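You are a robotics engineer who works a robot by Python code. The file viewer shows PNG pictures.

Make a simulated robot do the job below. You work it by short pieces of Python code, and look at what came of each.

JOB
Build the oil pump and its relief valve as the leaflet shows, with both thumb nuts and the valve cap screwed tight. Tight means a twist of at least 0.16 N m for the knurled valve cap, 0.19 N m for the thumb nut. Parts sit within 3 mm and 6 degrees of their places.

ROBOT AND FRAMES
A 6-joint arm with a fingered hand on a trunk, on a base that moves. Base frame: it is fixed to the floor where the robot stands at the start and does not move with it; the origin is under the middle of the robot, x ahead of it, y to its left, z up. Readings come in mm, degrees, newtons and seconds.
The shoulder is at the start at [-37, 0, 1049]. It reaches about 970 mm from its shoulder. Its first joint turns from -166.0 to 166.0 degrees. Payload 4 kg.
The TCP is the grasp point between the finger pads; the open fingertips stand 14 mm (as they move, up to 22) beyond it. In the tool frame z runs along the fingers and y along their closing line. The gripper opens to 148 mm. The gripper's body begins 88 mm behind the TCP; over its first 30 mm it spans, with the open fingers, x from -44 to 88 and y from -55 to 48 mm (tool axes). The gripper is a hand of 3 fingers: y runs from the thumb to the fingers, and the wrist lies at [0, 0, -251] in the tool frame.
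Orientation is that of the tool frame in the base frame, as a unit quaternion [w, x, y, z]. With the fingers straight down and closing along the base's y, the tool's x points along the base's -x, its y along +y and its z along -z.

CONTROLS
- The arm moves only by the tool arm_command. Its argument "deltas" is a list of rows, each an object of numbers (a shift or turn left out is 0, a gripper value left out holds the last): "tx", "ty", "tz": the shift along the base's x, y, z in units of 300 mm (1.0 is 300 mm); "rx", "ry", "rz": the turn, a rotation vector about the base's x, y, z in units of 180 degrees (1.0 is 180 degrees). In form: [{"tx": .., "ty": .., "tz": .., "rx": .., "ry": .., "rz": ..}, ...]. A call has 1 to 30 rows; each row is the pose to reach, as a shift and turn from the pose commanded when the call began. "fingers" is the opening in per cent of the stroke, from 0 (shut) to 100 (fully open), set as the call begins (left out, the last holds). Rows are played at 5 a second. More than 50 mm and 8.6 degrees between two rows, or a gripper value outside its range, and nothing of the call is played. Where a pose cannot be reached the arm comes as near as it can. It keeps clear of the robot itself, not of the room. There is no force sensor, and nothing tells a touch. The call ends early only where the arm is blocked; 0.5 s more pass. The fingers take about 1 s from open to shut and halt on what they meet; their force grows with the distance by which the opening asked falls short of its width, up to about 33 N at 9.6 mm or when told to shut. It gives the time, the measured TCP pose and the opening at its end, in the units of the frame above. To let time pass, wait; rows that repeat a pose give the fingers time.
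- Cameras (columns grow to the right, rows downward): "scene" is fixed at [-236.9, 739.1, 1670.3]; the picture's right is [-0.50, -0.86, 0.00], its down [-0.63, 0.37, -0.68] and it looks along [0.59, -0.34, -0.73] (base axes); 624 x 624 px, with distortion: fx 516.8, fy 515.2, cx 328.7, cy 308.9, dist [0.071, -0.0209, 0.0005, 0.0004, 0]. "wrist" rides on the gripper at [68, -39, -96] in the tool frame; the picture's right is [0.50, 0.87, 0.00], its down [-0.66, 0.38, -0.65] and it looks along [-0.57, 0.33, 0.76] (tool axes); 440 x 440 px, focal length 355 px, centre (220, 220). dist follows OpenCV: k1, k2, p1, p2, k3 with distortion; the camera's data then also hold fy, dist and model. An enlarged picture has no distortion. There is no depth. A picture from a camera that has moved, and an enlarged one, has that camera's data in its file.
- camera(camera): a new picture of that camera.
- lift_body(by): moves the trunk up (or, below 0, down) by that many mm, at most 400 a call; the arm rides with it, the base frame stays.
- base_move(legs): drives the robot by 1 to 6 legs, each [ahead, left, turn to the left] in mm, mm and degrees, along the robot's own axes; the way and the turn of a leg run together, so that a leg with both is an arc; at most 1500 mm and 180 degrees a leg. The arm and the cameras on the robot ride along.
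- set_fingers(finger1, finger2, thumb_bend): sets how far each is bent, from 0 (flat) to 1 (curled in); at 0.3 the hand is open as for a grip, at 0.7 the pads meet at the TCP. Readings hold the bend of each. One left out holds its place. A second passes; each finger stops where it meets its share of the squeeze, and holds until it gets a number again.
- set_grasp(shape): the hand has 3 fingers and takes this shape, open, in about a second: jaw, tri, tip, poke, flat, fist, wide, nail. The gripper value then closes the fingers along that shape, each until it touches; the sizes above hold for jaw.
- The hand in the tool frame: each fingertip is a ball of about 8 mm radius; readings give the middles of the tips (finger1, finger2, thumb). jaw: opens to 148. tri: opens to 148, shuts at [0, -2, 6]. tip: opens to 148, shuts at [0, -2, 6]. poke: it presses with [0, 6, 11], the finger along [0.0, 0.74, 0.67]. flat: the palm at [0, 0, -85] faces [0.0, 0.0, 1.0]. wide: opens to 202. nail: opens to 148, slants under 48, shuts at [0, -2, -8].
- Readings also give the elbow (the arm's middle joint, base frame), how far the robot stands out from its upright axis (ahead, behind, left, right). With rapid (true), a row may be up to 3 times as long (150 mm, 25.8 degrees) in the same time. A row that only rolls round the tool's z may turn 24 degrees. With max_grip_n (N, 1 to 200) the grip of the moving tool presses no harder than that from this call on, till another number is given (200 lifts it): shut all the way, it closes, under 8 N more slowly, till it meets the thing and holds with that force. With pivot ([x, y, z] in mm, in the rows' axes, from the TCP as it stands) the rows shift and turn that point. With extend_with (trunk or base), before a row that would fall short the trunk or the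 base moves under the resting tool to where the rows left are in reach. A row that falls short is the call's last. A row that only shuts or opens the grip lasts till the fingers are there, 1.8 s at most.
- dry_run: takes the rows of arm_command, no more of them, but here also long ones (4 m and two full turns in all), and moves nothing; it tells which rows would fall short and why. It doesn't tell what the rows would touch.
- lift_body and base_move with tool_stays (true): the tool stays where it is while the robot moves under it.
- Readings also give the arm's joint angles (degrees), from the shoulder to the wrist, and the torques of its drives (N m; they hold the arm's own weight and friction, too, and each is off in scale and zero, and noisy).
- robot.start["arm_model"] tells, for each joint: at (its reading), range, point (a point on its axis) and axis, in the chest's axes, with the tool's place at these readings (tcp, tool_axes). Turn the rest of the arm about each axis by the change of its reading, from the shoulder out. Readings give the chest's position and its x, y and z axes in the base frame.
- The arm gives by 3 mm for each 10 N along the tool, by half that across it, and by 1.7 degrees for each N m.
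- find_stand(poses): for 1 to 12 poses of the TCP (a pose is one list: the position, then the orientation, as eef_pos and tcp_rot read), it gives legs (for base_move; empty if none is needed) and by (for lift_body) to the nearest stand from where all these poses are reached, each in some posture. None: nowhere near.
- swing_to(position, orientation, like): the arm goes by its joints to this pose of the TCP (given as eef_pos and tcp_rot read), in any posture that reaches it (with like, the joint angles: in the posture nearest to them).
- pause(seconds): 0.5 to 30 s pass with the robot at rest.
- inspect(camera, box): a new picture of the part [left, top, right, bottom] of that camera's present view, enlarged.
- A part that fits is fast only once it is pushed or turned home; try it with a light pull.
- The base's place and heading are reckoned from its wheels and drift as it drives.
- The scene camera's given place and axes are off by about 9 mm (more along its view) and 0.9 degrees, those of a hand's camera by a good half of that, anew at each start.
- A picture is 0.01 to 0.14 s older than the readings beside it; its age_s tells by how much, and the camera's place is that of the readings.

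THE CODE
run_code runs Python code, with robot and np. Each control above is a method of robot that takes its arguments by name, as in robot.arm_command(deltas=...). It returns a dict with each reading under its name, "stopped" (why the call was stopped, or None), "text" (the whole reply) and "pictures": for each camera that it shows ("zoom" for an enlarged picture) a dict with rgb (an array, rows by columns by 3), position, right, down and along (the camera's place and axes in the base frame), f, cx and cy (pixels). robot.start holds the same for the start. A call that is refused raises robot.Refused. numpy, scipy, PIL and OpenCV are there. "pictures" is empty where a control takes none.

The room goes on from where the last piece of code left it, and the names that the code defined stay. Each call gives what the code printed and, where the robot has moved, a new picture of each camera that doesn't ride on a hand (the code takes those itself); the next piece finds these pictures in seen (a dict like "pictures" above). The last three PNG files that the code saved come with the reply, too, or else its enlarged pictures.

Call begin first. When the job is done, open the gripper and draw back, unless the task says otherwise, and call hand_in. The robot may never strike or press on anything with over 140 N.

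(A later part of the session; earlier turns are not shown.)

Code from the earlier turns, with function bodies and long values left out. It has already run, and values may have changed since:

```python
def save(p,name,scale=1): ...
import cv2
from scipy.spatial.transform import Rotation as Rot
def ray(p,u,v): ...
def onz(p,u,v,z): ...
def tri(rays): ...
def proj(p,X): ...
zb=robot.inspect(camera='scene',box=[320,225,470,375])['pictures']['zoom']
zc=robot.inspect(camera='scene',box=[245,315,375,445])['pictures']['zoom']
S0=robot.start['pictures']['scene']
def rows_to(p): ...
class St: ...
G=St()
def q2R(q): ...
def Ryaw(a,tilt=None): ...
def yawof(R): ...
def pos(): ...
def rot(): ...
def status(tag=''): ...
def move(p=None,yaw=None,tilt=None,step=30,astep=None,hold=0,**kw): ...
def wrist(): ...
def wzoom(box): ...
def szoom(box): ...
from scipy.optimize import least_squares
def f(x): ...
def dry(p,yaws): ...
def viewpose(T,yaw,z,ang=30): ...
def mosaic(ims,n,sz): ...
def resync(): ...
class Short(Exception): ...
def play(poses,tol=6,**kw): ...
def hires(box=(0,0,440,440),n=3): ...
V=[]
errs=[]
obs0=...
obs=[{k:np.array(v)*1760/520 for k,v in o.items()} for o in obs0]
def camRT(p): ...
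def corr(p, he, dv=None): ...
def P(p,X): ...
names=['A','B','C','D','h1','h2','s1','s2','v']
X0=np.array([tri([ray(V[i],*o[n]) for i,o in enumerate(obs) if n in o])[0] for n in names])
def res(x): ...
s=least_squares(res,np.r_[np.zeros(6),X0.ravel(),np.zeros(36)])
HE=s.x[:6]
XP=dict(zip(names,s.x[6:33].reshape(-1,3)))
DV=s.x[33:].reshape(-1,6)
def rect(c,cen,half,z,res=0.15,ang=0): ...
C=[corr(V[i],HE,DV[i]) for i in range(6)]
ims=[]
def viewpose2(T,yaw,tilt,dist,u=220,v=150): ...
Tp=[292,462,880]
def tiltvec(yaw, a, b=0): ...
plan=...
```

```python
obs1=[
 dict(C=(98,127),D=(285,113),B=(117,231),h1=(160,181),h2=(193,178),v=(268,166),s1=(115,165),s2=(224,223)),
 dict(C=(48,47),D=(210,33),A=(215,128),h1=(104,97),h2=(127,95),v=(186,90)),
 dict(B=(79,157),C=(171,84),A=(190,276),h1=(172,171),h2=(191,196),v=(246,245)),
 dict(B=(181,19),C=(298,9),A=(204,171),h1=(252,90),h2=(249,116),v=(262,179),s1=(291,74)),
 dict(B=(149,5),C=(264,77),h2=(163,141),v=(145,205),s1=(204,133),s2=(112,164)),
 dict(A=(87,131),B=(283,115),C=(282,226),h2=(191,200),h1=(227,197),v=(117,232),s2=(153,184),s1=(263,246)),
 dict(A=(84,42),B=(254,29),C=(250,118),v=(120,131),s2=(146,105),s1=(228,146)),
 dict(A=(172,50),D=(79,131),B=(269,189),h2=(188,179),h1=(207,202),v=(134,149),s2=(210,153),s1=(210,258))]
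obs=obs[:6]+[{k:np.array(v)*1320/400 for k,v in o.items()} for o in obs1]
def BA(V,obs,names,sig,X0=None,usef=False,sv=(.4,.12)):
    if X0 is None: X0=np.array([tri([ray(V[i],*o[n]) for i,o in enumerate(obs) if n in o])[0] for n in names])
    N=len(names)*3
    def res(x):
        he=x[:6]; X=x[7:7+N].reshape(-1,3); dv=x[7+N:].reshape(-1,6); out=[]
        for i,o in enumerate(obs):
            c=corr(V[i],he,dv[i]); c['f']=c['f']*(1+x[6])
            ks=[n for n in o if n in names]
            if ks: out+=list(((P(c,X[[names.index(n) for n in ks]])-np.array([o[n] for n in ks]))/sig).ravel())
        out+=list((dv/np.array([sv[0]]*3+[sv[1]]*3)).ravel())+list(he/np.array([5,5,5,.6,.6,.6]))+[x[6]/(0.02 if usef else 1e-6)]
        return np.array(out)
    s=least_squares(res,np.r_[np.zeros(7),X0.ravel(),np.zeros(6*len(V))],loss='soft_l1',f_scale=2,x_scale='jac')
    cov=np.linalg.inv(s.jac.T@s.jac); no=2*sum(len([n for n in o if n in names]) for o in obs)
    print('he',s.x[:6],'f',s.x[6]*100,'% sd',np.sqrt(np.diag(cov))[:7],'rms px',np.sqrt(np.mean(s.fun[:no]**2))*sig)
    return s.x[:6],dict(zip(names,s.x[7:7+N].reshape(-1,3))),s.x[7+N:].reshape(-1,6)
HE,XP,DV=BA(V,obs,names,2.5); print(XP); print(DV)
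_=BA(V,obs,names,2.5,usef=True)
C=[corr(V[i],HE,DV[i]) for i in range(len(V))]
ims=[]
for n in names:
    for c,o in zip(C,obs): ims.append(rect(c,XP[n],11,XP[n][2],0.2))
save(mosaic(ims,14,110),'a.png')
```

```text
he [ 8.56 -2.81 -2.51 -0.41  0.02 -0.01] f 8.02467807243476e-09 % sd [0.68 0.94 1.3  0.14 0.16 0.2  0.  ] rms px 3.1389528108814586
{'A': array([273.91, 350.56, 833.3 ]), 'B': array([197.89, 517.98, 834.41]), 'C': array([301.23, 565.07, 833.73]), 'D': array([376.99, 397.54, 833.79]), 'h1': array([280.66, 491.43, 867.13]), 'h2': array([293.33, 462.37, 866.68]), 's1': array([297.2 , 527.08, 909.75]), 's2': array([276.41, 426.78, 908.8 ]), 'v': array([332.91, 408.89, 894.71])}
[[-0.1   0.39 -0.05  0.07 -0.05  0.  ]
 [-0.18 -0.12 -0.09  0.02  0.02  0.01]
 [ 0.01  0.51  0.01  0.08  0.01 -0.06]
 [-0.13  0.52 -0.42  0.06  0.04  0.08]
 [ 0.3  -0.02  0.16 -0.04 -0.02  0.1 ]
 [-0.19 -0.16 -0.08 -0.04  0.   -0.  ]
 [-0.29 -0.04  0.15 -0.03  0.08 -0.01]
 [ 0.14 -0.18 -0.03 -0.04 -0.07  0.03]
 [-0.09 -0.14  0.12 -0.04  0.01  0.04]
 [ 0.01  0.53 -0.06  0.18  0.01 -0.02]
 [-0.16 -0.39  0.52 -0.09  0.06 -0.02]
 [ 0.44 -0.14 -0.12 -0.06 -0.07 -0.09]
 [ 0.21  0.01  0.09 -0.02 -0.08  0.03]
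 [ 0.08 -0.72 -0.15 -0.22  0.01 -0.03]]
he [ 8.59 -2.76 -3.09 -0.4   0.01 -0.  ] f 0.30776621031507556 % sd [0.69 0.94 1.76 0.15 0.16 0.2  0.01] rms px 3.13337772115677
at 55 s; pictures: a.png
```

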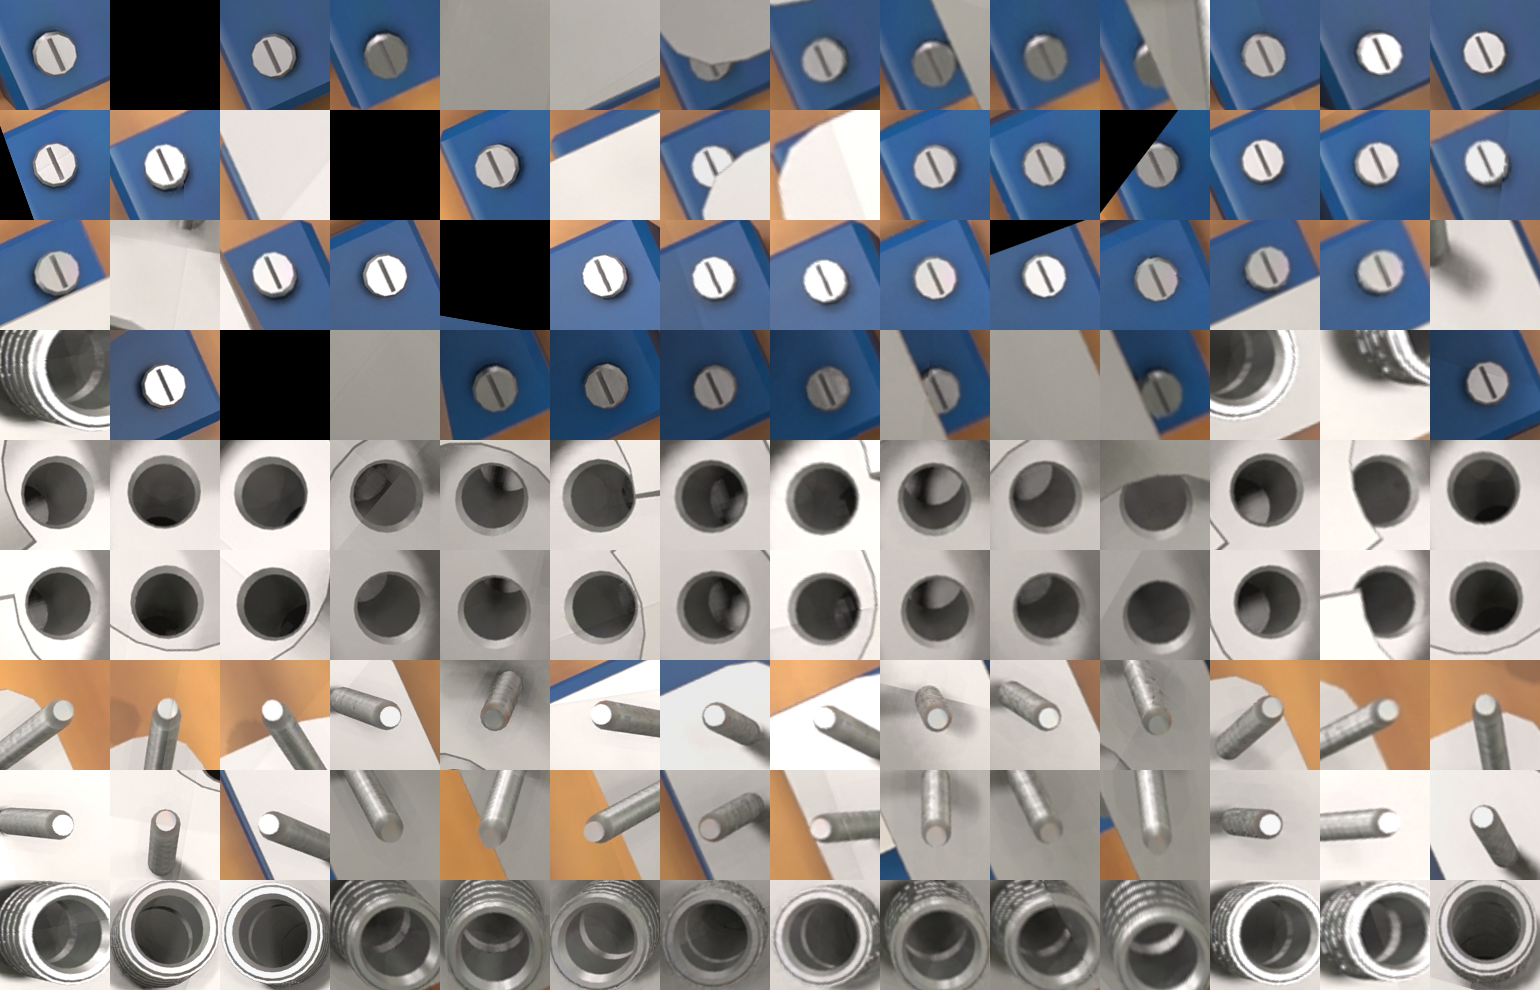

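```python
from scipy.optimize import minimize
from scipy.ndimage import map_coordinates, gaussian_filter
def gray(c):
    if 'g' not in c: c['g']=gaussian_filter(np.log(c['rgb'].astype(np.float32).mean(-1)+25),0.7)
    return c['g']
def samp(c,X):
    uv=P(c,X)-.5; return map_coordinates(gray(c),[uv[...,1],uv[...,0]],order=1,mode='nearest')
def ringscore(c,X,r0,r1,pol=0,th=None,dr=0.1):
    rr=np.arange(r0-dr,r1+1.5*dr,dr); th=np.linspace(0,2*np.pi,72,endpoint=False) if th is None else th
    pts=np.array(X)+np.stack([rr[:,None]*np.cos(th),rr[:,None]*np.sin(th),0*rr[:,None]*th],-1)
    I=samp(c,pts); g=(I[2:]-I[:-2]); g=g/(np.abs(g).max(0,keepdims=True)+0.03); m=g.mean(1)
    if pol: m=np.maximum(m*pol,0)
    return (m**2).sum(),rr[1:-1],m
def ringfit(c,X,r0,r1,pol=0,rng=1.2,th=None):
    gray(c); best=None
    for dx in np.arange(-rng,rng+.01,.2):
        for dy in np.arange(-rng,rng+.01,.2):
            s=ringscore(c,np.array(X)+[dx,dy,0],r0,r1,pol,th)[0]
            if best is None or s>best[0]: best=(s,dx,dy)
    x0=np.array(best[1:])
    o=minimize(lambda d:-ringscore(c,np.array(X)+[d[0],d[1],0],r0,r1,pol,th)[0],x0,method='Nelder-Mead',options=dict(xatol=.005,fatol=1e-4,initial_simplex=[x0,x0+[.1,0],x0+[0,.1]]))
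    Xn=np.array(X)+[o.x[0],o.x[1],0]; s,rr,m=ringscore(c,Xn,r0,r1,pol,th)
    k=np.argmax(np.abs(m)); return Xn,rr[k],m[k]
PA=np.degrees(np.arctan2(*(XP['A']-XP['B'])[1::-1])); print('pump axis angle',PA)
def slotfit(c,X,ang=None,rng=1.2):
    ang=PA if ang is None else ang
    g=np.arange(-3.9,3.91,.1); U,W=np.meshgrid(g,g); m=U**2+W**2<3.9**2; U=U[m];W=W[m]
    sg=lambda x:1/(1+np.exp(-x/.1))
    T=-sg(3.55-abs(U))*sg(.55-abs(W)); T=T-T.mean(); T/=np.linalg.norm(T)
    a=np.radians(ang); pts=np.stack([U*np.cos(a)-W*np.sin(a),U*np.sin(a)+W*np.cos(a),0*U],-1)
    def sc(d):
        I=samp(c,pts+X+[d[0],d[1],0]); I=I-I.mean(); return -I@T/(np.linalg.norm(I)+1e-6)
    x0=np.array(min([(dx,dy) for dx in np.arange(-rng,rng+.01,.3) for dy in np.arange(-rng,rng+.01,.3)],key=sc))
    o=minimize(sc,x0,method='Nelder-Mead',options=dict(xatol=.005,fatol=1e-5,initial_simplex=[x0,x0+[.1,0],x0+[0,.1]]))
    return X+[o.x[0],o.x[1],0],-o.fun
RING=dict(h1=(6.9,7.7,1),h2=(6.9,7.7,1),s1=(1.6,2.4,-1),s2=(1.6,2.4,-1),v=(7.4,9.4,0))
def refine(C,obs,XP,rng=1.2,verb=True):
    out=[]
    for i,c in enumerate(C):
        o={};t=''
        for n in XP:
            if n in 'ABCD':
                if n not in obs[i]: continue
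                X,s=slotfit(c,XP[n],rng=rng); t+=' %s %.2f'%(n,s)
                if s>0.75:o[n]=P(c,X)
            else:
                X,r_,m=ringfit(c,XP[n],*RING[n],rng=rng); t+=' %s r%.1f %.2f'%(n,r_,m)
                if abs(m)>(0.6 if n!='v' else 0.45):o[n]=P(c,X)
        out.append(o)
        if verb: print(i,t)
    return out
XP['v'][2]+=1
obs2=refine(C,obs,XP,1.6)
HE,XP,DV=BA(V,obs2,names,0.6); print(XP); print(DV)
```

```text
pump axis angle -65.58021892832106
0  A 0.97 B 0.94 C 0.97 h1 r7.3 0.86 h2 r7.3 0.73 s1 r2.0 0.81 s2 r2.1 0.87 v r8.8 0.32
1  B 0.94 D 0.95 h1 r7.3 0.82 h2 r7.3 0.85 s1 r2.0 0.80 s2 r2.0 0.86 v r7.9 0.82
2  A 0.97 C 0.96 h1 r7.3 0.87 h2 r7.3 0.86 s1 r2.1 0.88 s2 r2.0 0.80 v r7.8 0.84
3  A 0.77 C 0.96 h1 r7.3 0.84 h2 r7.3 0.51 s1 r2.0 0.87 s2 r1.7 0.58 v r7.4 0.46
4  B 0.95 D 0.96 h1 r7.3 0.81 h2 r7.3 0.50 s1 r1.9 0.34 s2 r2.1 0.40 v r7.4 0.53
5  C 0.95 D 0.94 h1 r7.3 0.84 h2 r7.3 0.75 s1 r2.0 0.77 s2 r2.0 0.74 v r9.4 0.39
6  B 0.83 C 0.94 D 0.95 h1 r7.2 0.84 h2 r7.3 0.81 s1 r2.1 0.84 s2 r2.0 0.72 v r9.0 -0.49
7  A 0.91 C 0.93 D 0.79 h1 r7.1 0.84 h2 r7.2 0.80 s1 r2.1 0.61 s2 r2.0 0.76 v r7.8 0.78
8  A 0.74 B 0.93 C 0.95 h1 r7.3 0.80 h2 r7.3 0.61 s1 r2.0 0.82 s2 r2.0 0.57 v r7.4 0.54
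9  A 0.66 B 0.93 C 0.95 h1 r7.2 0.77 h2 r7.3 0.54 s1 r2.0 0.82 s2 r1.8 0.43 v r7.4 0.56
10  B 0.92 C 0.94 h1 r6.9 0.36 h2 r6.9 0.39 s1 r1.8 0.43 s2 r1.6 0.48 v r7.4 0.59
11  A 0.95 B 0.94 C 0.95 h1 r7.3 0.83 h2 r7.3 0.77 s1 r2.0 0.78 s2 r2.1 0.88 v r7.8 0.83
12  A 0.95 B 0.93 C 0.91 h1 r7.1 0.53 h2 r6.9 0.47 s1 r2.0 0.45 s2 r2.0 0.45 v r7.4 0.34
13  A 0.94 B 0.91 D 0.95 h1 r7.2 0.82 h2 r7.2 0.80 s1 r2.0 0.78 s2 r2.1 0.82 v r7.9 0.81
he [ 8.47 -1.24 -2.68 -0.15  0.02 -0.07] f -1.3062109290013189e-08 % sd [0.45 0.52 0.85 0.06 0.11 0.15 0.  ] rms px 0.3815334923119624
{'A': array([273.89, 350.38, 834.88]), 'B': array([197.84, 517.77, 834.94]), 'C': array([301.17, 564.73, 835.14]), 'D': array([377.33, 397.42, 834.78]), 'h1': array([280.49, 491.24, 869.2 ]), 'h2': array([293.69, 462.14, 869.13]), 's1': array([297.49, 526.68, 912.19]), 's2': array([276.68, 426.7 , 912.02]), 'v': array([333.16, 409.54, 898.32])}
[[-0.22  0.36 -0.15  0.   -0.07 -0.  ]
 [-0.21 -0.17  0.15  0.04  0.02  0.01]
 [ 0.05  1.03  0.02 -0.04  0.07  0.02]
 [-0.43  0.41  0.06  0.07 -0.03 -0.02]
 [ 0.88  0.01  0.79  0.08  0.01  0.07]
 [-0.29 -0.43 -0.47 -0.   -0.    0.04]
 [-0.26  0.04  0.19  0.03  0.04  0.06]
 [-0.08  0.04  0.2  -0.01  0.02  0.  ]
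 [ 0.    0.    0.14 -0.02 -0.02 -0.02]
 [ 0.2   0.38  0.    0.09 -0.06 -0.05]
 [-0.12 -0.2   0.26 -0.1   0.11  0.09]
 [ 0.85 -0.29 -1.61 -0.14 -0.07 -0.07]
 [ 0.15 -0.05  0.06 -0.01 -0.08 -0.02]
 [-0.07 -1.33 -0.38 -0.18  0.08 -0.06]]
at 55 s; pictures: none, as the robot has not moved
```

```python
E=np.array(errs); print('err sd',E.std(0),E.mean(0),'err+dv sd',(E+DV[:,:3]).std(0),(E+DV[:,:3]).mean(0), 'dv sd',DV.std(0))
W=[]
move([330,350,1050],yaw=0,tilt=[0,0,0])
for T,yaw,ang in [([345,245,850],-5,30),([420,125,850],-5,30),([420,125,850],-95,30),([345,245,850],-95,30),([345,245,850],-185,30),([420,125,850],-185,30)]:
    p=viewpose(T,yaw,990,ang)
    move(p,yaw=yaw); status()
    W.append(hires((0,0,440,440),4))
save(mosaic(W,3,520),'a.png')
```

```text
err sd [0.91 0.69 0.68] [-0.46 -1.21 -0.27] err+dv sd [1.02 0.92 0.94] [-0.43 -1.23 -0.32] dv sd [0.38 0.51 0.52 0.08 0.06 0.05]
 t 58.3 pos [292.6 219.4 990.2] err [ 0.4  -0.98  0.2 ] yaw -5.2 rerr [ 0.33 -0.24 -0.16] w 147.7 q7 -64.0 
 t 59.9 pos [365.7  98.9 990.7] err [-1.5  -1.48  0.7 ] yaw -5.2 rerr [ 0.22 -0.24 -0.16] w 147.7 q7 -93.6 
 t 62.7 pos [395.8 176.9 990. ] err [ 0.42 -0.9   0.  ] yaw -94.9 rerr [-0.25 -0.07  0.06] w 147.7 q7 11.8 
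 t 64.2 pos [319.3 297.3 990. ] err [-1.08 -0.5   0.  ] yaw -94.6 rerr [-0.34 -0.31  0.38] w 147.7 q7 39.4 
 t 66.9 pos [397.4 267.4 990.1] err [-0.4  -2.22  0.1 ] yaw 174.7 rerr [-0.23  0.01 -0.27] w 147.7 q7 117.9 
 t 68.3 pos [472.1 148.5 990.6] err [-0.7  -1.12  0.6 ] yaw 175.0 rerr [ 0.01  0.23 -0.04] w 147.7 q7 95.7
at 68 s; pictures: scene, a.png
```

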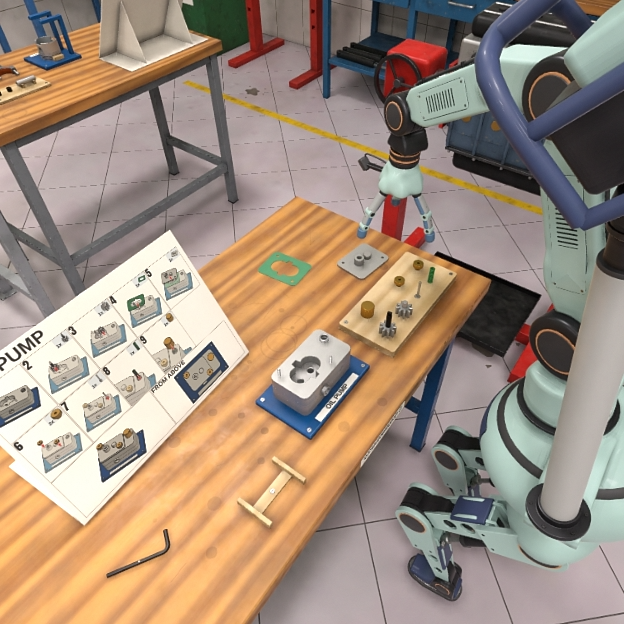

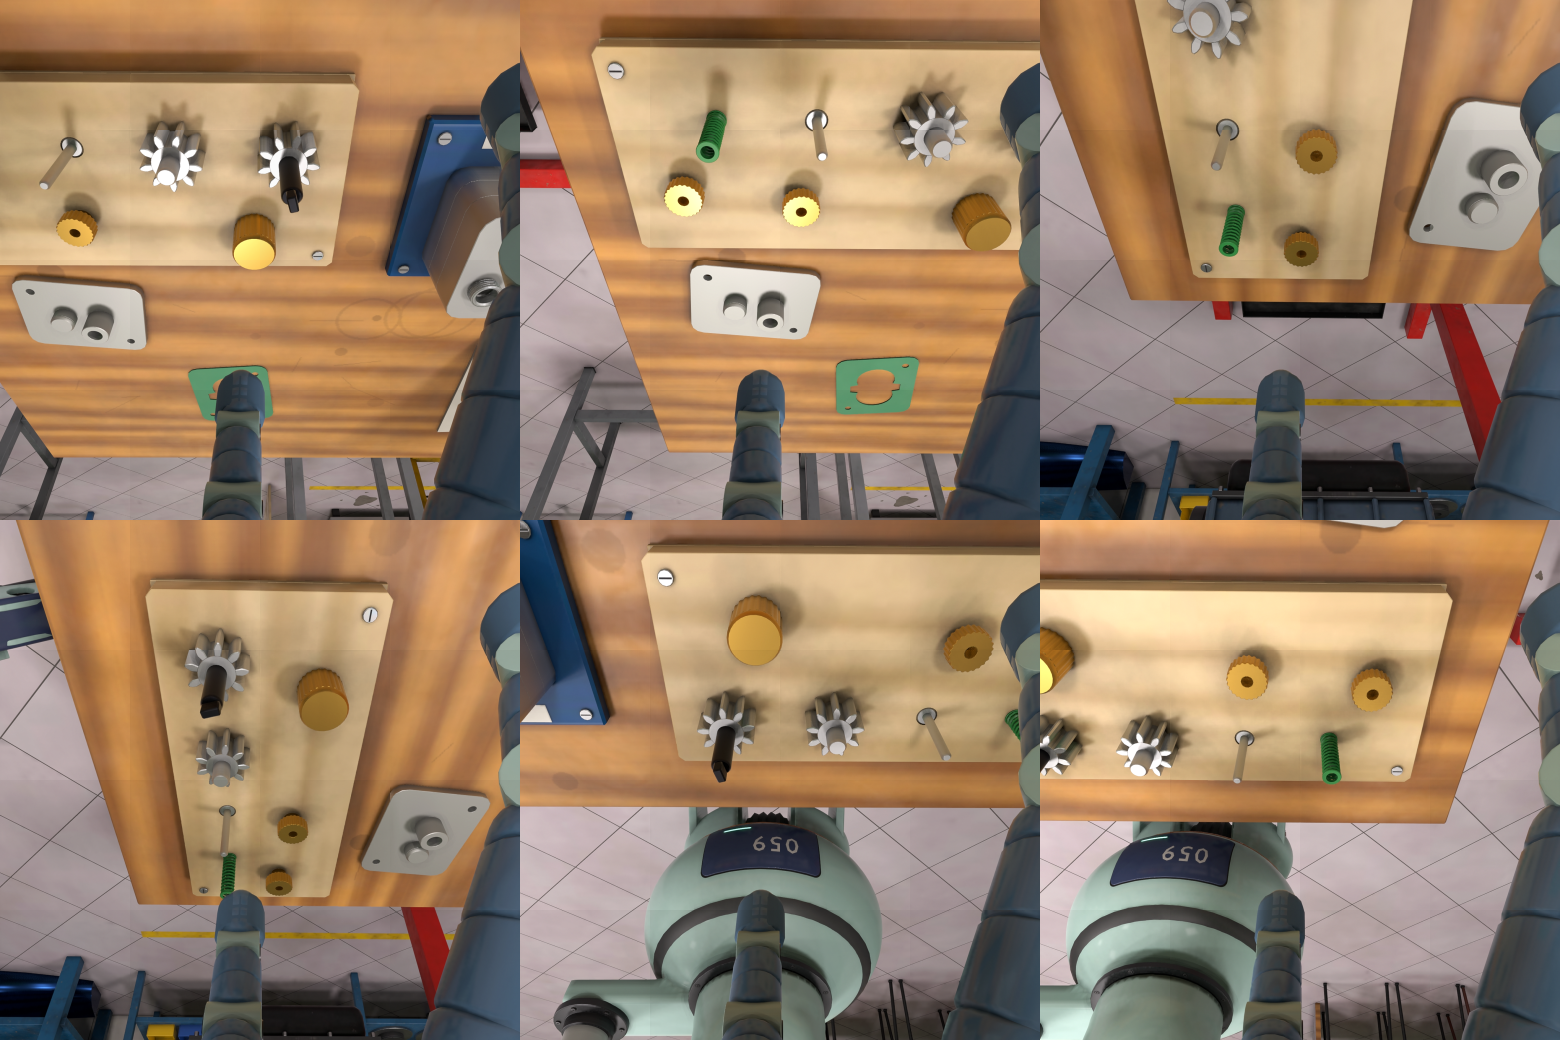

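```python
ob=[dict(T2=(318,255),A=(445,138),D=(404,269),n2=(75,233),pt=(44,186),pb=(72,148),it=(165,177),dt=(293,208),cap=(254,254),ch1=(30,292),ch2=(131,341),cb=(96,334)),
 dict(T1=(96,70),n1=(163,201),n2=(281,212),sp=(188,153),pt=(302,157),pb=(297,120),it=(422,150),cap=(467,234),ch1=(187,277),ch2=(273,330),cb=(250,322),g1=(328,409),g2=(385,366)),
 dict(T1=(166,268),n1=(261,251),n2=(276,156),sp=(189,251),pt=(176,166),pb=(187,130),it=(161,23),ch1=(388,228),cb=(468,177)),
 dict(T2=(370,95),T1=(203,370),n1=(278,364),n2=(292,312),pt=(225,335),pb=(227,291),it=(221,260),dt=(210,193),cap=(324,190),ch1=(376,341),ch2=(472,289),cb=(435,318)),
 dict(T2=(146,58),A=(66,194),n2=(450,132),pt=(427,237),pb=(407,196),it=(317,228),dt=(200,257),cap=(235,120)),
 dict(T1=(357,251),n1=(332,174),n2=(207,162),sp=(292,258),pt=(197,261),pb=(203,218),it=(100,249))]
obW=[{k:np.array(v)*1760/520 for k,v in o.items()} for o in ob]
def BAfix(V,obs,sig,fixed={},sv=(.5,.08)):
    names=sorted({n for o in obs for n in o if n not in fixed and sum(n in oo for oo in obs)>1})
    C=[corr(v,HE) for v in V]
    X0=np.array([tri([ray(C[i],*o[n]) for i,o in enumerate(obs) if n in o])[0] for n in names]); N=len(names)*3
    def res(x):
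        X=dict(zip(names,x[:N].reshape(-1,3))); X.update(fixed); dv=x[N:].reshape(-1,6); out=[]
        for i,o in enumerate(obs):
            c=corr(V[i],HE,dv[i]); ks=[n for n in o if n in X]
            if ks: out+=list(((P(c,np.array([X[n] for n in ks]))-np.array([o[n] for n in ks]))/sig).ravel())
        return np.array(out+list((dv/np.array([sv[0]]*3+[sv[1]]*3)).ravel()))
    s=least_squares(res,np.r_[X0.ravel(),np.zeros(6*len(V))],loss='soft_l1',f_scale=2,x_scale='jac')
    print('rms',np.sqrt(np.mean(s.fun[:-6*len(V)]**2))*sig)
    dv=s.x[N:].reshape(-1,6)
    return dict(zip(names,s.x[:N].reshape(-1,3))),dv,[corr(V[i],HE,dv[i]) for i in range(len(V))]
XT,dvW,CW=BAfix(W,obW,2.5,fixed={k:XP[k] for k in 'AD'})
for k in XT: print(k,XT[k])
print(dvW)
ims=[]
for n in ['n1','n2','sp','pt','it','dt','cap','cb']:
    for c in CW: ims.append(rect(c,XT[n],20,XT[n][2],0.2))
save(mosaic(ims,6,200),'a.png')
```

```text
rms 1.9031362534110632
T1 [395.22  22.78 843.39]
T2 [387.26 322.14 843.38]
cap [385.7  268.26 868.93]
cb [550.94 185.76 845.21]
ch1 [538.95 121.42 828.83]
ch2 [570.63 218.03 829.39]
dt [318.9  260.57 907.  ]
it [347.43 196.63 878.12]
n1 [450.57  80.59 858.28]
n2 [426.5  152.87 859.8 ]
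pb [374.23 137.63 842.59]
pt [374.47 137.52 888.06]
sp [399.28  82.87 885.01]
[[ 0.75 -0.38 -0.24 -0.03 -0.05 -0.14]
 [ 0.47  0.15  0.09  0.   -0.02  0.03]
 [-0.02 -0.75  0.26 -0.02 -0.02 -0.06]
 [-0.04 -0.39  0.17 -0.03  0.01  0.01]
 [ 0.11 -1.1  -0.34 -0.08 -0.03 -0.01]
 [ 0.55  0.93 -0.25  0.05 -0.02 -0.01]]
at 68 s; pictures: a.png
```

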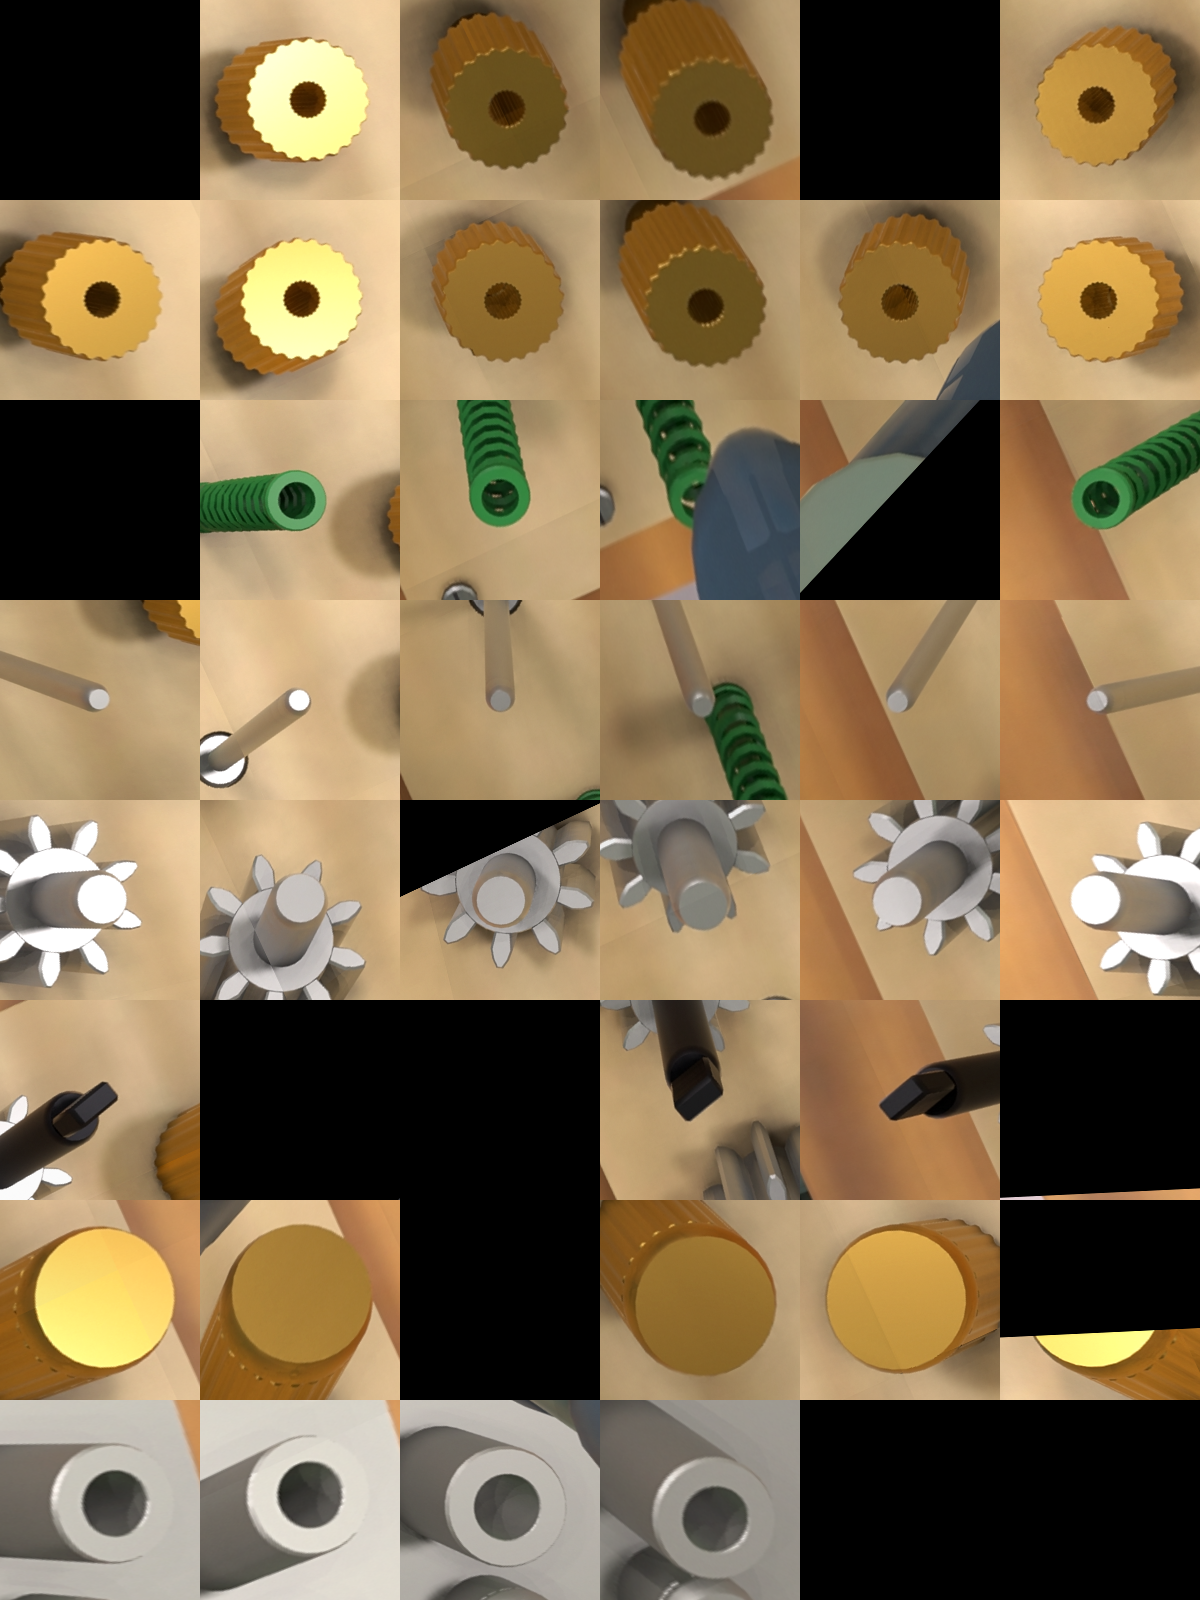

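```python
RT=dict(n1=(3.1,4.0,1),n2=(3.1,4.0,1),sp=(3.2,4.2,1),pt=(1.5,2.4,-1),it=(4.5,5.5,-1),cap=(13.4,14.4,0),cb=(6.1,7.1,1),ch1=(3.0,4.3,1),ch2=(3.0,4.3,1))
for it_ in range(2):
    ob2=[]
    for i,c in enumerate(CW):
        o={};t=''
        for n in obW[i]:
            if n in('A','D','T1','T2'):
                X,s=slotfit(c,XT.get(n,XP.get(n))); t+=' %s %.2f'%(n,s)
                if s>.7:o[n]=P(c,X)
            elif n in RT:
                X,r_,m=ringfit(c,XT[n],*RT[n],rng=2.4 if it_==0 else 1); t+=' %s r%.1f %.2f'%(n,r_,m)
                if abs(m)>.45:o[n]=P(c,X)
        ob2.append(o)
        if it_: print(i,t)
    X2,dvW,CW=BAfix(W,ob2,0.6,fixed={k:XP[k] for k in 'AD'}); XT.update(X2)
for k in XT: print(k,XT[k])
print(dvW)
def elev(c,X,z0,z1,half=25,res=0.125):
    d=np.array(X[:2])-c['position'][:2]; d/=np.linalg.norm(d); e=np.array([d[1],-d[0],0])
    U,Z=np.meshgrid(np.arange(-half,half,res)+res/2,np.arange(z1,z0,-res)-res/2)
    pts=np.array([X[0],X[1],0])+U[...,None]*e+Z[...,None]*np.array([0,0,1.])
    uv=P(c,pts).astype(np.float32)-.5
    im=cv2.remap(c['rgb'],uv[...,0],uv[...,1],cv2.INTER_LINEAR).copy()
    for z in range(int(np.ceil(z0/5)*5),int(z1),5):
        y=int((z1-z)/res); cv2.line(im,(0,y),(12,y),(255,0,0),1); cv2.putText(im,str(z),(14,y+4),0,.4,(255,0,0),1)
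        cv2.line(im,(int(half/res)-4,y),(int(half/res)+4,y),(255,0,0),1)
    for u in range(-20,21,5): cv2.line(im,(int((u+half)/res),0),(int((u+half)/res),10),(255,0,0),1)
    return im
save(np.hstack([elev(CW[4],XT['dt'],820,915),elev(CW[3],XT['it'],820,915),elev(CW[3],XT['n2'],820,915),elev(CW[0],XT['cap'],820,915)]),'a.png')
```

```text
rms 0.18115881336947495
0  T2 0.97 A 0.96 D 0.96 n2 r3.5 0.90 pt r2.0 0.83 it r4.9 0.86 cap r13.8 -0.82 ch1 r3.6 0.83 ch2 r3.6 0.83 cb r6.4 0.83
1  T1 0.96 n1 r3.5 0.92 n2 r3.5 0.92 sp r3.7 0.93 pt r2.1 0.89 it r4.8 0.80 cap r13.6 -0.34 ch1 r3.6 0.86 ch2 r3.6 0.85 cb r6.4 0.85
2  T1 0.94 n1 r3.5 0.78 n2 r3.6 0.84 sp r3.7 0.86 pt r2.0 0.59 it r4.8 0.87 ch1 r3.6 0.78 cb r6.5 0.86
3  T2 0.96 T1 0.93 n1 r3.4 0.80 n2 r3.4 0.82 pt r2.3 0.63 it r4.7 0.34 cap r13.7 -0.36 ch1 r3.6 0.79 ch2 r3.6 0.82 cb r6.4 0.80
4  T2 0.96 A 0.96 n2 r3.6 0.82 pt r2.0 0.66 it r4.8 0.78 cap r13.8 -0.80
5  T1 0.97 n1 r3.6 0.90 n2 r3.6 0.90 sp r3.7 0.89 pt r2.0 0.82 it r4.9 0.83
rms 0.17392944101447366
T1 [396.05  22.29 844.1 ]
T2 [387.91 321.89 843.4 ]
cap [386.22 267.85 869.41]
cb [550.4  184.66 847.98]
ch1 [539.33 121.23 828.98]
ch2 [571.38 217.77 829.  ]
dt [318.9  260.57 907.  ]
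it [347.95 196.18 878.15]
n1 [451.45  79.92 859.98]
n2 [427.25 152.3  859.88]
pb [374.23 137.63 842.59]
pt [374.85 136.96 887.77]
sp [399.66  82.19 884.01]
[[ 0.86 -0.89 -0.3  -0.12 -0.08 -0.08]
 [ 0.88 -0.31  0.09 -0.07 -0.04 -0.  ]
 [ 0.26 -1.29  0.06  0.01 -0.02 -0.08]
 [-0.01 -0.43 -0.39 -0.02  0.01  0.02]
 [ 0.6  -1.57 -1.07 -0.13 -0.12 -0.03]
 [ 1.17  0.5  -0.66  0.01 -0.07 -0.04]]
at 68 s; pictures: a.png
```

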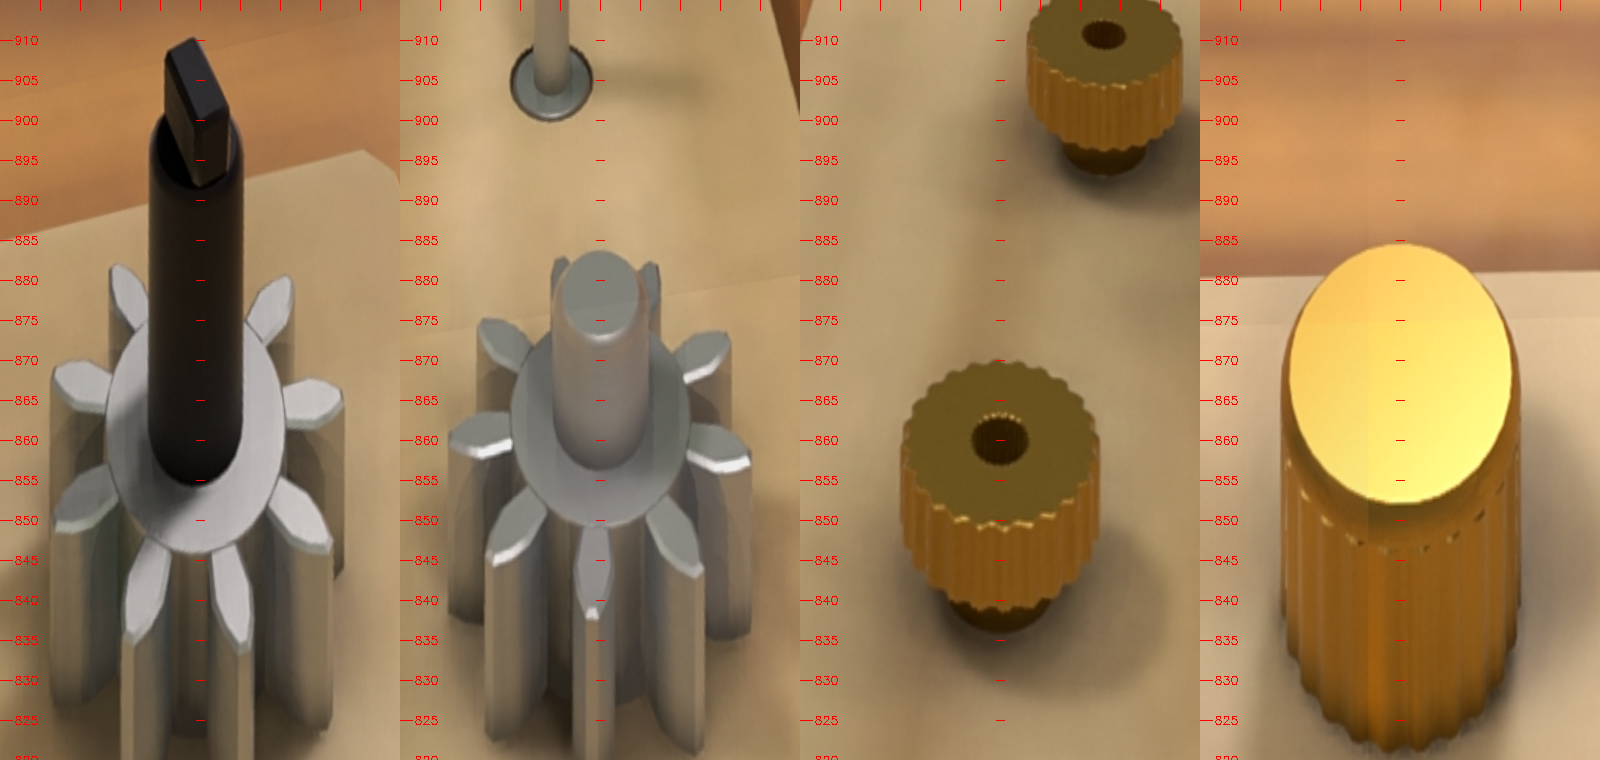

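```python
move([400,330,1000],yaw=-60); status()
def grip(f,hold=1,**kw):
    r=play([(G.p,G.R)]*hold,fingers=float(f),**kw); return r
def tips(): return np.array(G.last['fingertips'])
ims=[]
for sh in ['jaw','tri','tip','nail']:
    G.last=robot.set_grasp(shape=sh)
    for f in [45,30,17,8,0]:
        grip(f); print(sh,f,G.last['grip_width'],G.last['bend'],G.last['fingertips'])
        if f in(30,8):
            ims.append(wrist()); 
            u=proj(S0,pos()); ims.append(szoom([u[0]-55,u[1]-70,u[0]+55,u[1]+40]))
save(mosaic(ims,4,400),'a.png')
```

```text
t 72.0 pos [398.7 328.8 999.3] err [-1.3 -1.2 -0.7] yaw -60.1 rerr [ 0.14 -0.21 -0.1 ] w 147.7 q7 1.2 
jaw 45 66.4 [0.52, 0.52, 0.52] [[35.0, 19.8, 5.7], [-35.0, 20.5, 5.7], [-0.9, -42.6, 6.0]]
jaw 30 43.0 [0.59, 0.59, 0.59] [[24.9, 14.3, 4.8], [-25.0, 13.8, 5.2], [0.3, -29.0, 5.7]]
jaw 17 22.9 [0.67, 0.68, 0.64] [[12.7, 7.5, 4.3], [-11.3, 7.3, 4.0], [-0.2, -17.0, 4.9]]
jaw 8 12.9 [0.71, 0.71, 0.67] [[8.2, 4.4, 2.0], [-7.5, 2.2, 2.8], [-0.3, -9.3, 2.8]]
jaw 0 0.0 [0.71, 0.71, 0.7] [[5.8, 3.1, 6.5], [-5.1, 2.6, 6.1], [-0.7, -6.5, 6.4]]
tri 45 65.4 [0.53, 0.53, 0.52] [[35.3, 20.0, 6.4], [-35.2, 20.9, 5.8], [-0.4, -40.7, 5.8]]
tri 30 39.3 [0.63, 0.63, 0.6] [[20.1, 12.1, 3.6], [-20.7, 10.4, 3.5], [0.0, -25.3, 5.5]]
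tri 17 24.9 [0.65, 0.65, 0.63] [[16.7, 8.7, 5.4], [-14.8, 9.1, 5.2], [-0.3, -19.6, 5.0]]
tri 8 11.2 [0.7, 0.7, 0.67] [[7.6, 5.1, 3.9], [-9.3, 3.8, 3.7], [-0.3, -12.0, 5.0]]
tri 0 0.0 [0.7, 0.7, 0.7] [[4.4, 3.3, 6.7], [-5.2, 2.9, 7.7], [-0.7, -7.2, 5.7]]
tip 45 64.9 [0.52, 0.52, 0.52] [[34.8, 20.5, 6.3], [-35.1, 19.9, 6.3], [-0.5, -40.1, 5.7]]
tip 30 42.1 [0.63, 0.63, 0.59] [[19.2, 10.5, 2.9], [-20.2, 10.2, 3.0], [0.3, -25.0, 3.7]]
tip 17 24.5 [0.64, 0.64, 0.63] [[16.9, 9.4, 6.2], [-18.0, 10.6, 6.1], [0.0, -20.1, 6.0]]
tip 8 12.5 [0.71, 0.71, 0.67] [[6.6, 3.3, 3.2], [-7.2, 4.1, 1.5], [-0.3, -9.0, 2.4]]
tip 0 0.1 [0.7, 0.7, 0.7] [[5.1, 3.7, 5.8], [-6.2, 4.0, 6.2], [-0.3, -6.3, 6.8]]
nail 45 67.6 [0.53, 0.53, 0.49] [[35.1, 20.1, 3.8], [-35.5, 20.4, 2.8], [0.3, -40.7, 2.3]]
nail 30 42.8 [0.62, 0.62, 0.51] [[25.7, 14.5, -7.6], [-25.7, 14.7, -7.9], [-0.1, -29.6, -8.4]]
nail 17 23.8 [0.71, 0.71, 0.57] [[14.6, 9.1, -10.1], [-14.0, 8.2, -10.2], [0.2, -19.2, -9.8]]
nail 8 11.0 [0.73, 0.73, 0.6] [[9.3, 5.6, -9.6], [-9.7, 5.5, -9.4], [-0.1, -12.8, -9.1]]
nail 0 0.1 [0.75, 0.75, 0.84] [[5.7, 4.3, -9.4], [-5.6, 3.3, -8.0], [-0.6, -5.2, -9.5]]
at 101 s; pictures: scene, a.png
```

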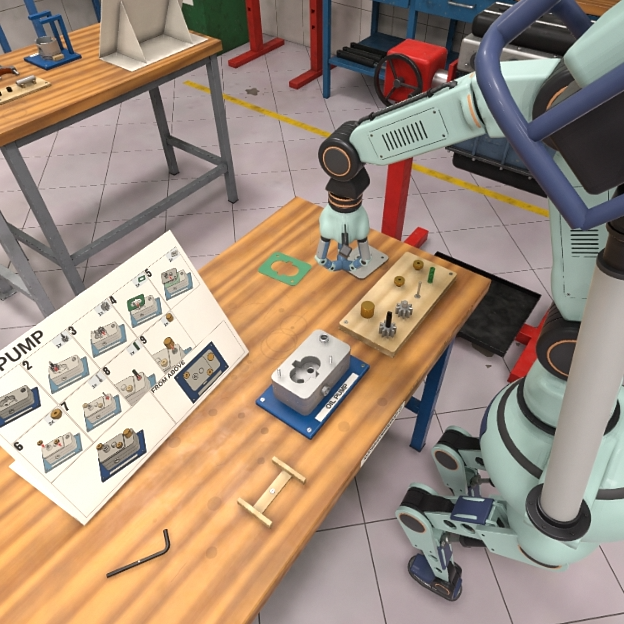

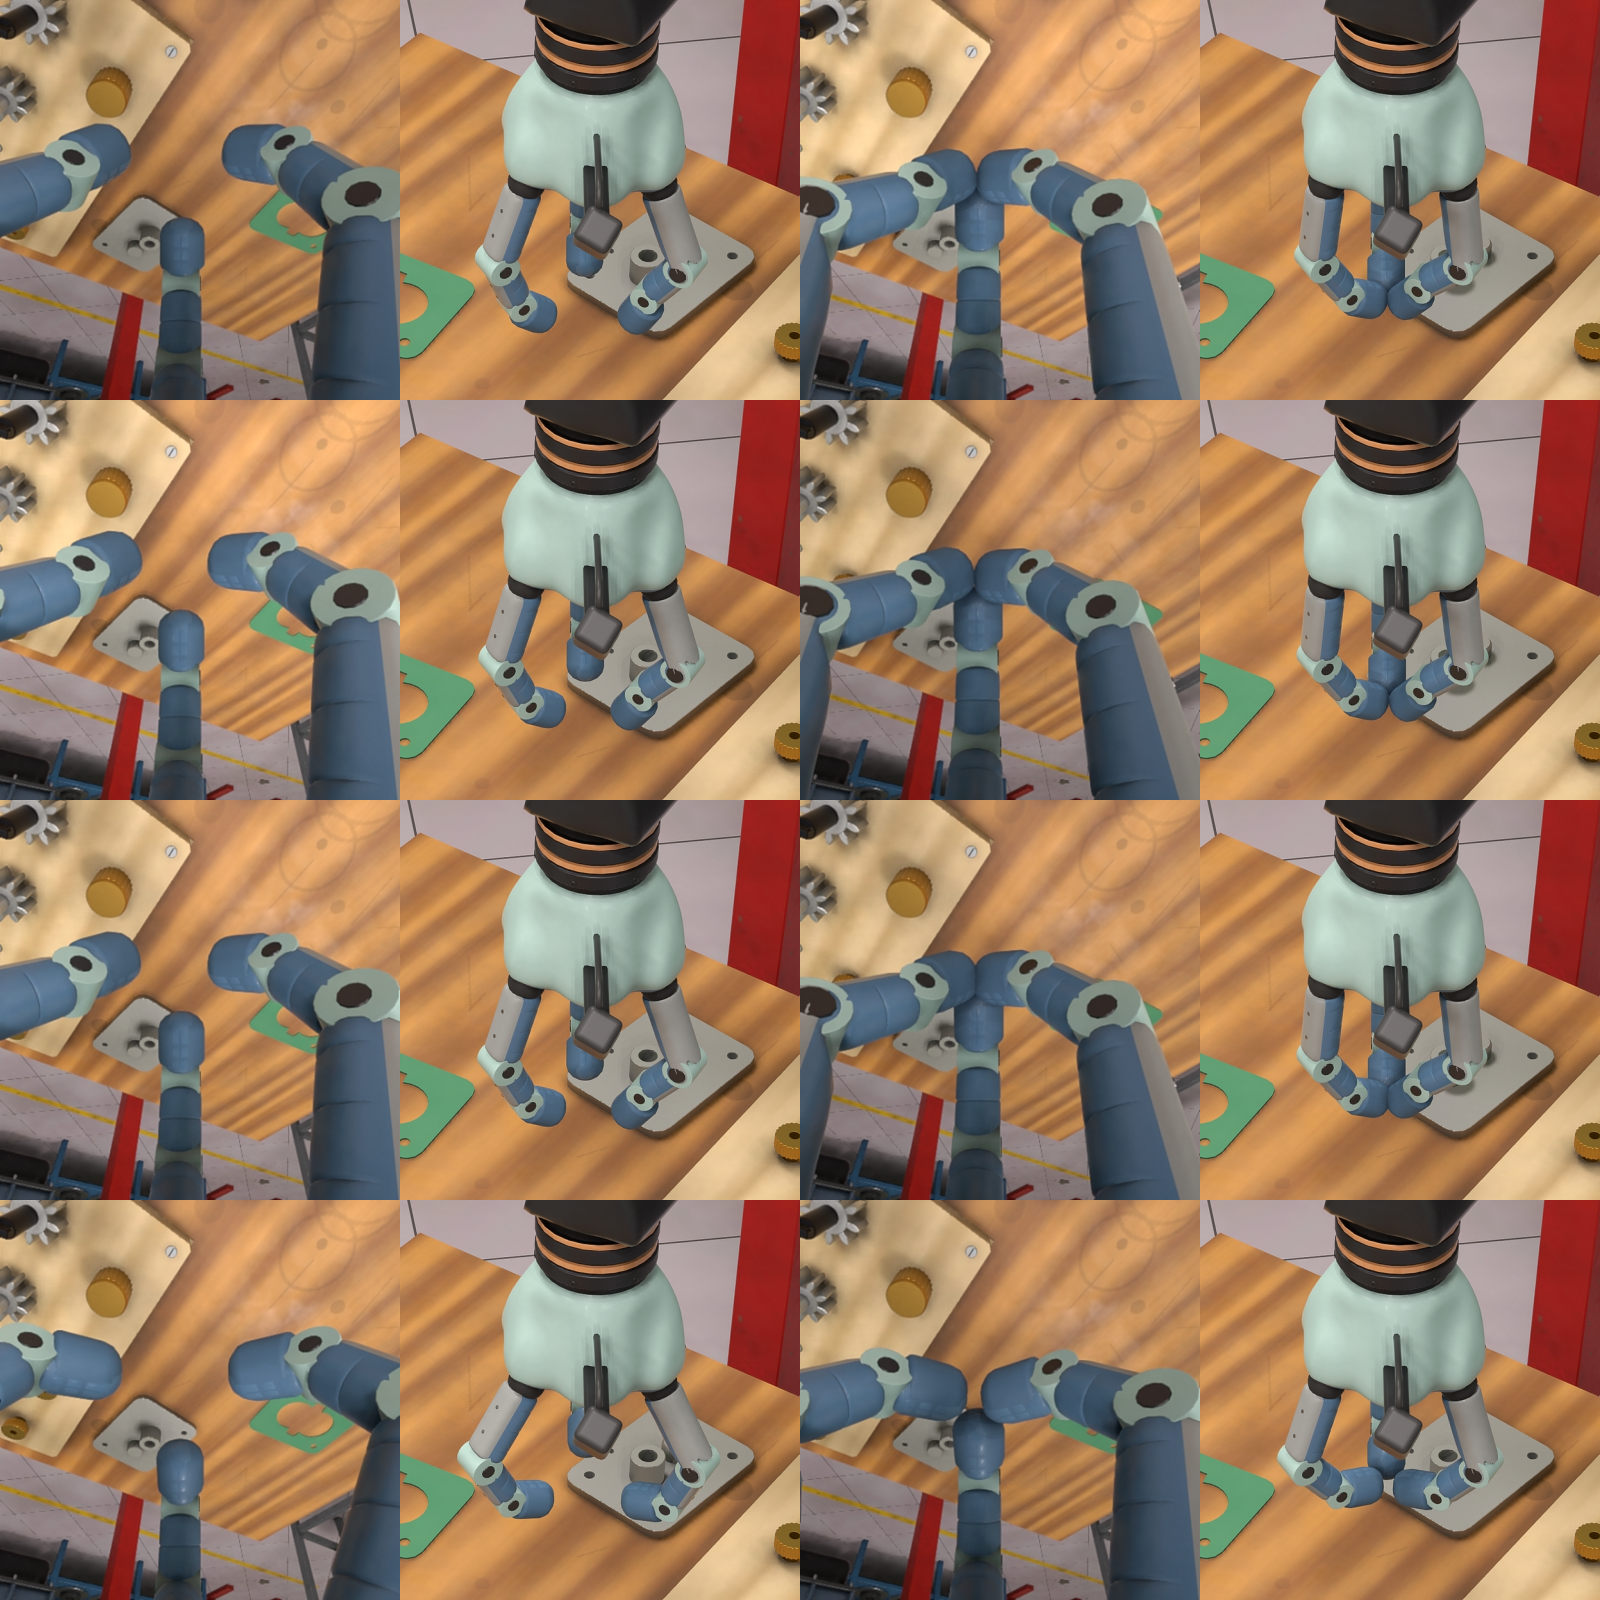

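```python
G.last=robot.set_grasp(shape='tri')
move([520,250,1080],yaw=0); status()
SZ=[szoom([262,320,366,424]),szoom([255,345,359,449]),szoom([335,245,439,349]),szoom([360,230,464,334])]
allX=dict(XP); allX.update(XT)
# coarse: from earlier zooms
co=[(zc,'C',(85,406)),(zc,'B',(308,551)),(zc,'A',(565,243)),(zc,'v',(379,103)),(zc,'h1',(266,317)),(zc,'h2',(314,267)),(zb,'T1',(543,203)),(zb,'T2',(110,403)),(zb,'n1',(410,158)),(zb,'n2',(331,226)),(zb,'ch1',(261,135)),(zb,'ch2',(97,157)),(zb,'cb',(164,134)),(zb,'cap',(200,335)),(zb,'sp',(467,181))]
def fitS(co,sig):
    s=least_squares(lambda x:np.r_[np.concatenate([(P(corr(p,x),allX[n])-uv)/sig for p,n,uv in co]),x/np.array([12,12,15,1,1,1])],np.zeros(6),loss='soft_l1')
    print(s.x,[(n,(s.fun[2*i:2*i+2]*sig).round(1).tolist()) for i,(p,n,uv) in enumerate(co)]); return s.x
SE=fitS(co,1.5)
co2=[]
RR=dict(RING); RR.update(RT)
for p in SZ:
    c=corr(p,SE)
    for n in allX:
        u=P(c,allX[n])
        if min(u)<25 or max(u)>599: continue
        if n in('A','B','C','T1','T2'):
            X,s=slotfit(c,allX[n],rng=1.5)
            if s>.7: co2.append((p,n,P(c,X)))
        elif n in RR and n not in('pt','h1'):
            X,r_,m=ringfit(c,allX[n],*RR[n],rng=1.4)
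            if abs(m)>.6: co2.append((p,n,P(c,X)))
SE=fitS(co2,.6)
save(SZ[0],'a.png',1.5)
```

```text
t 104.1 pos [ 519.5  247.9 1079.9] err [-0.5 -2.1 -0.1] yaw 0.1 rerr [0.   0.   0.11] w 147.7 q7 -76.2 
[ -0.01  -6.42 -20.05   0.59   0.37  -0.49] [('C', [-0.9, -0.7]), ('B', [0.4, 0.1]), ('A', [1.0, -0.9]), ('v', [-0.9, 3.8]), ('h1', [0.1, 1.6]), ('h2', [-0.1, -0.6]), ('T1', [-0.2, -1.0]), ('T2', [-0.2, -1.1]), ('n1', [-0.9, 0.7]), ('n2', [0.6, 0.0]), ('ch1', [-0.7, 0.3]), ('ch2', [0.4, -0.3]), ('cb', [0.3, 1.0]), ('cap', [0.3, -1.4]), ('sp', [0.7, 0.6])]
[  1.6   -6.5  -19.85   0.59   0.28  -0.44] [('s1', [-0.2, -0.1]), ('B', [0.6, 0.2]), ('C', [-0.2, 0.1]), ('s1', [-0.2, -0.1]), ('T2', [0.3, 0.0]), ('cb', [0.3, 0.0]), ('ch1', [-0.1, -0.0]), ('ch2', [0.3, -0.1]), ('n1', [-0.3, -0.0]), ('n2', [0.0, -0.2]), ('sp', [-0.5, 0.1]), ('T1', [-0.2, 0.2]), ('ch1', [0.0, 0.0]), ('n1', [0.1, -0.0]), ('n2', [0.3, -0.1]), ('sp', [-0.1, 0.2])]
at 104 s; pictures: scene, a.png
```

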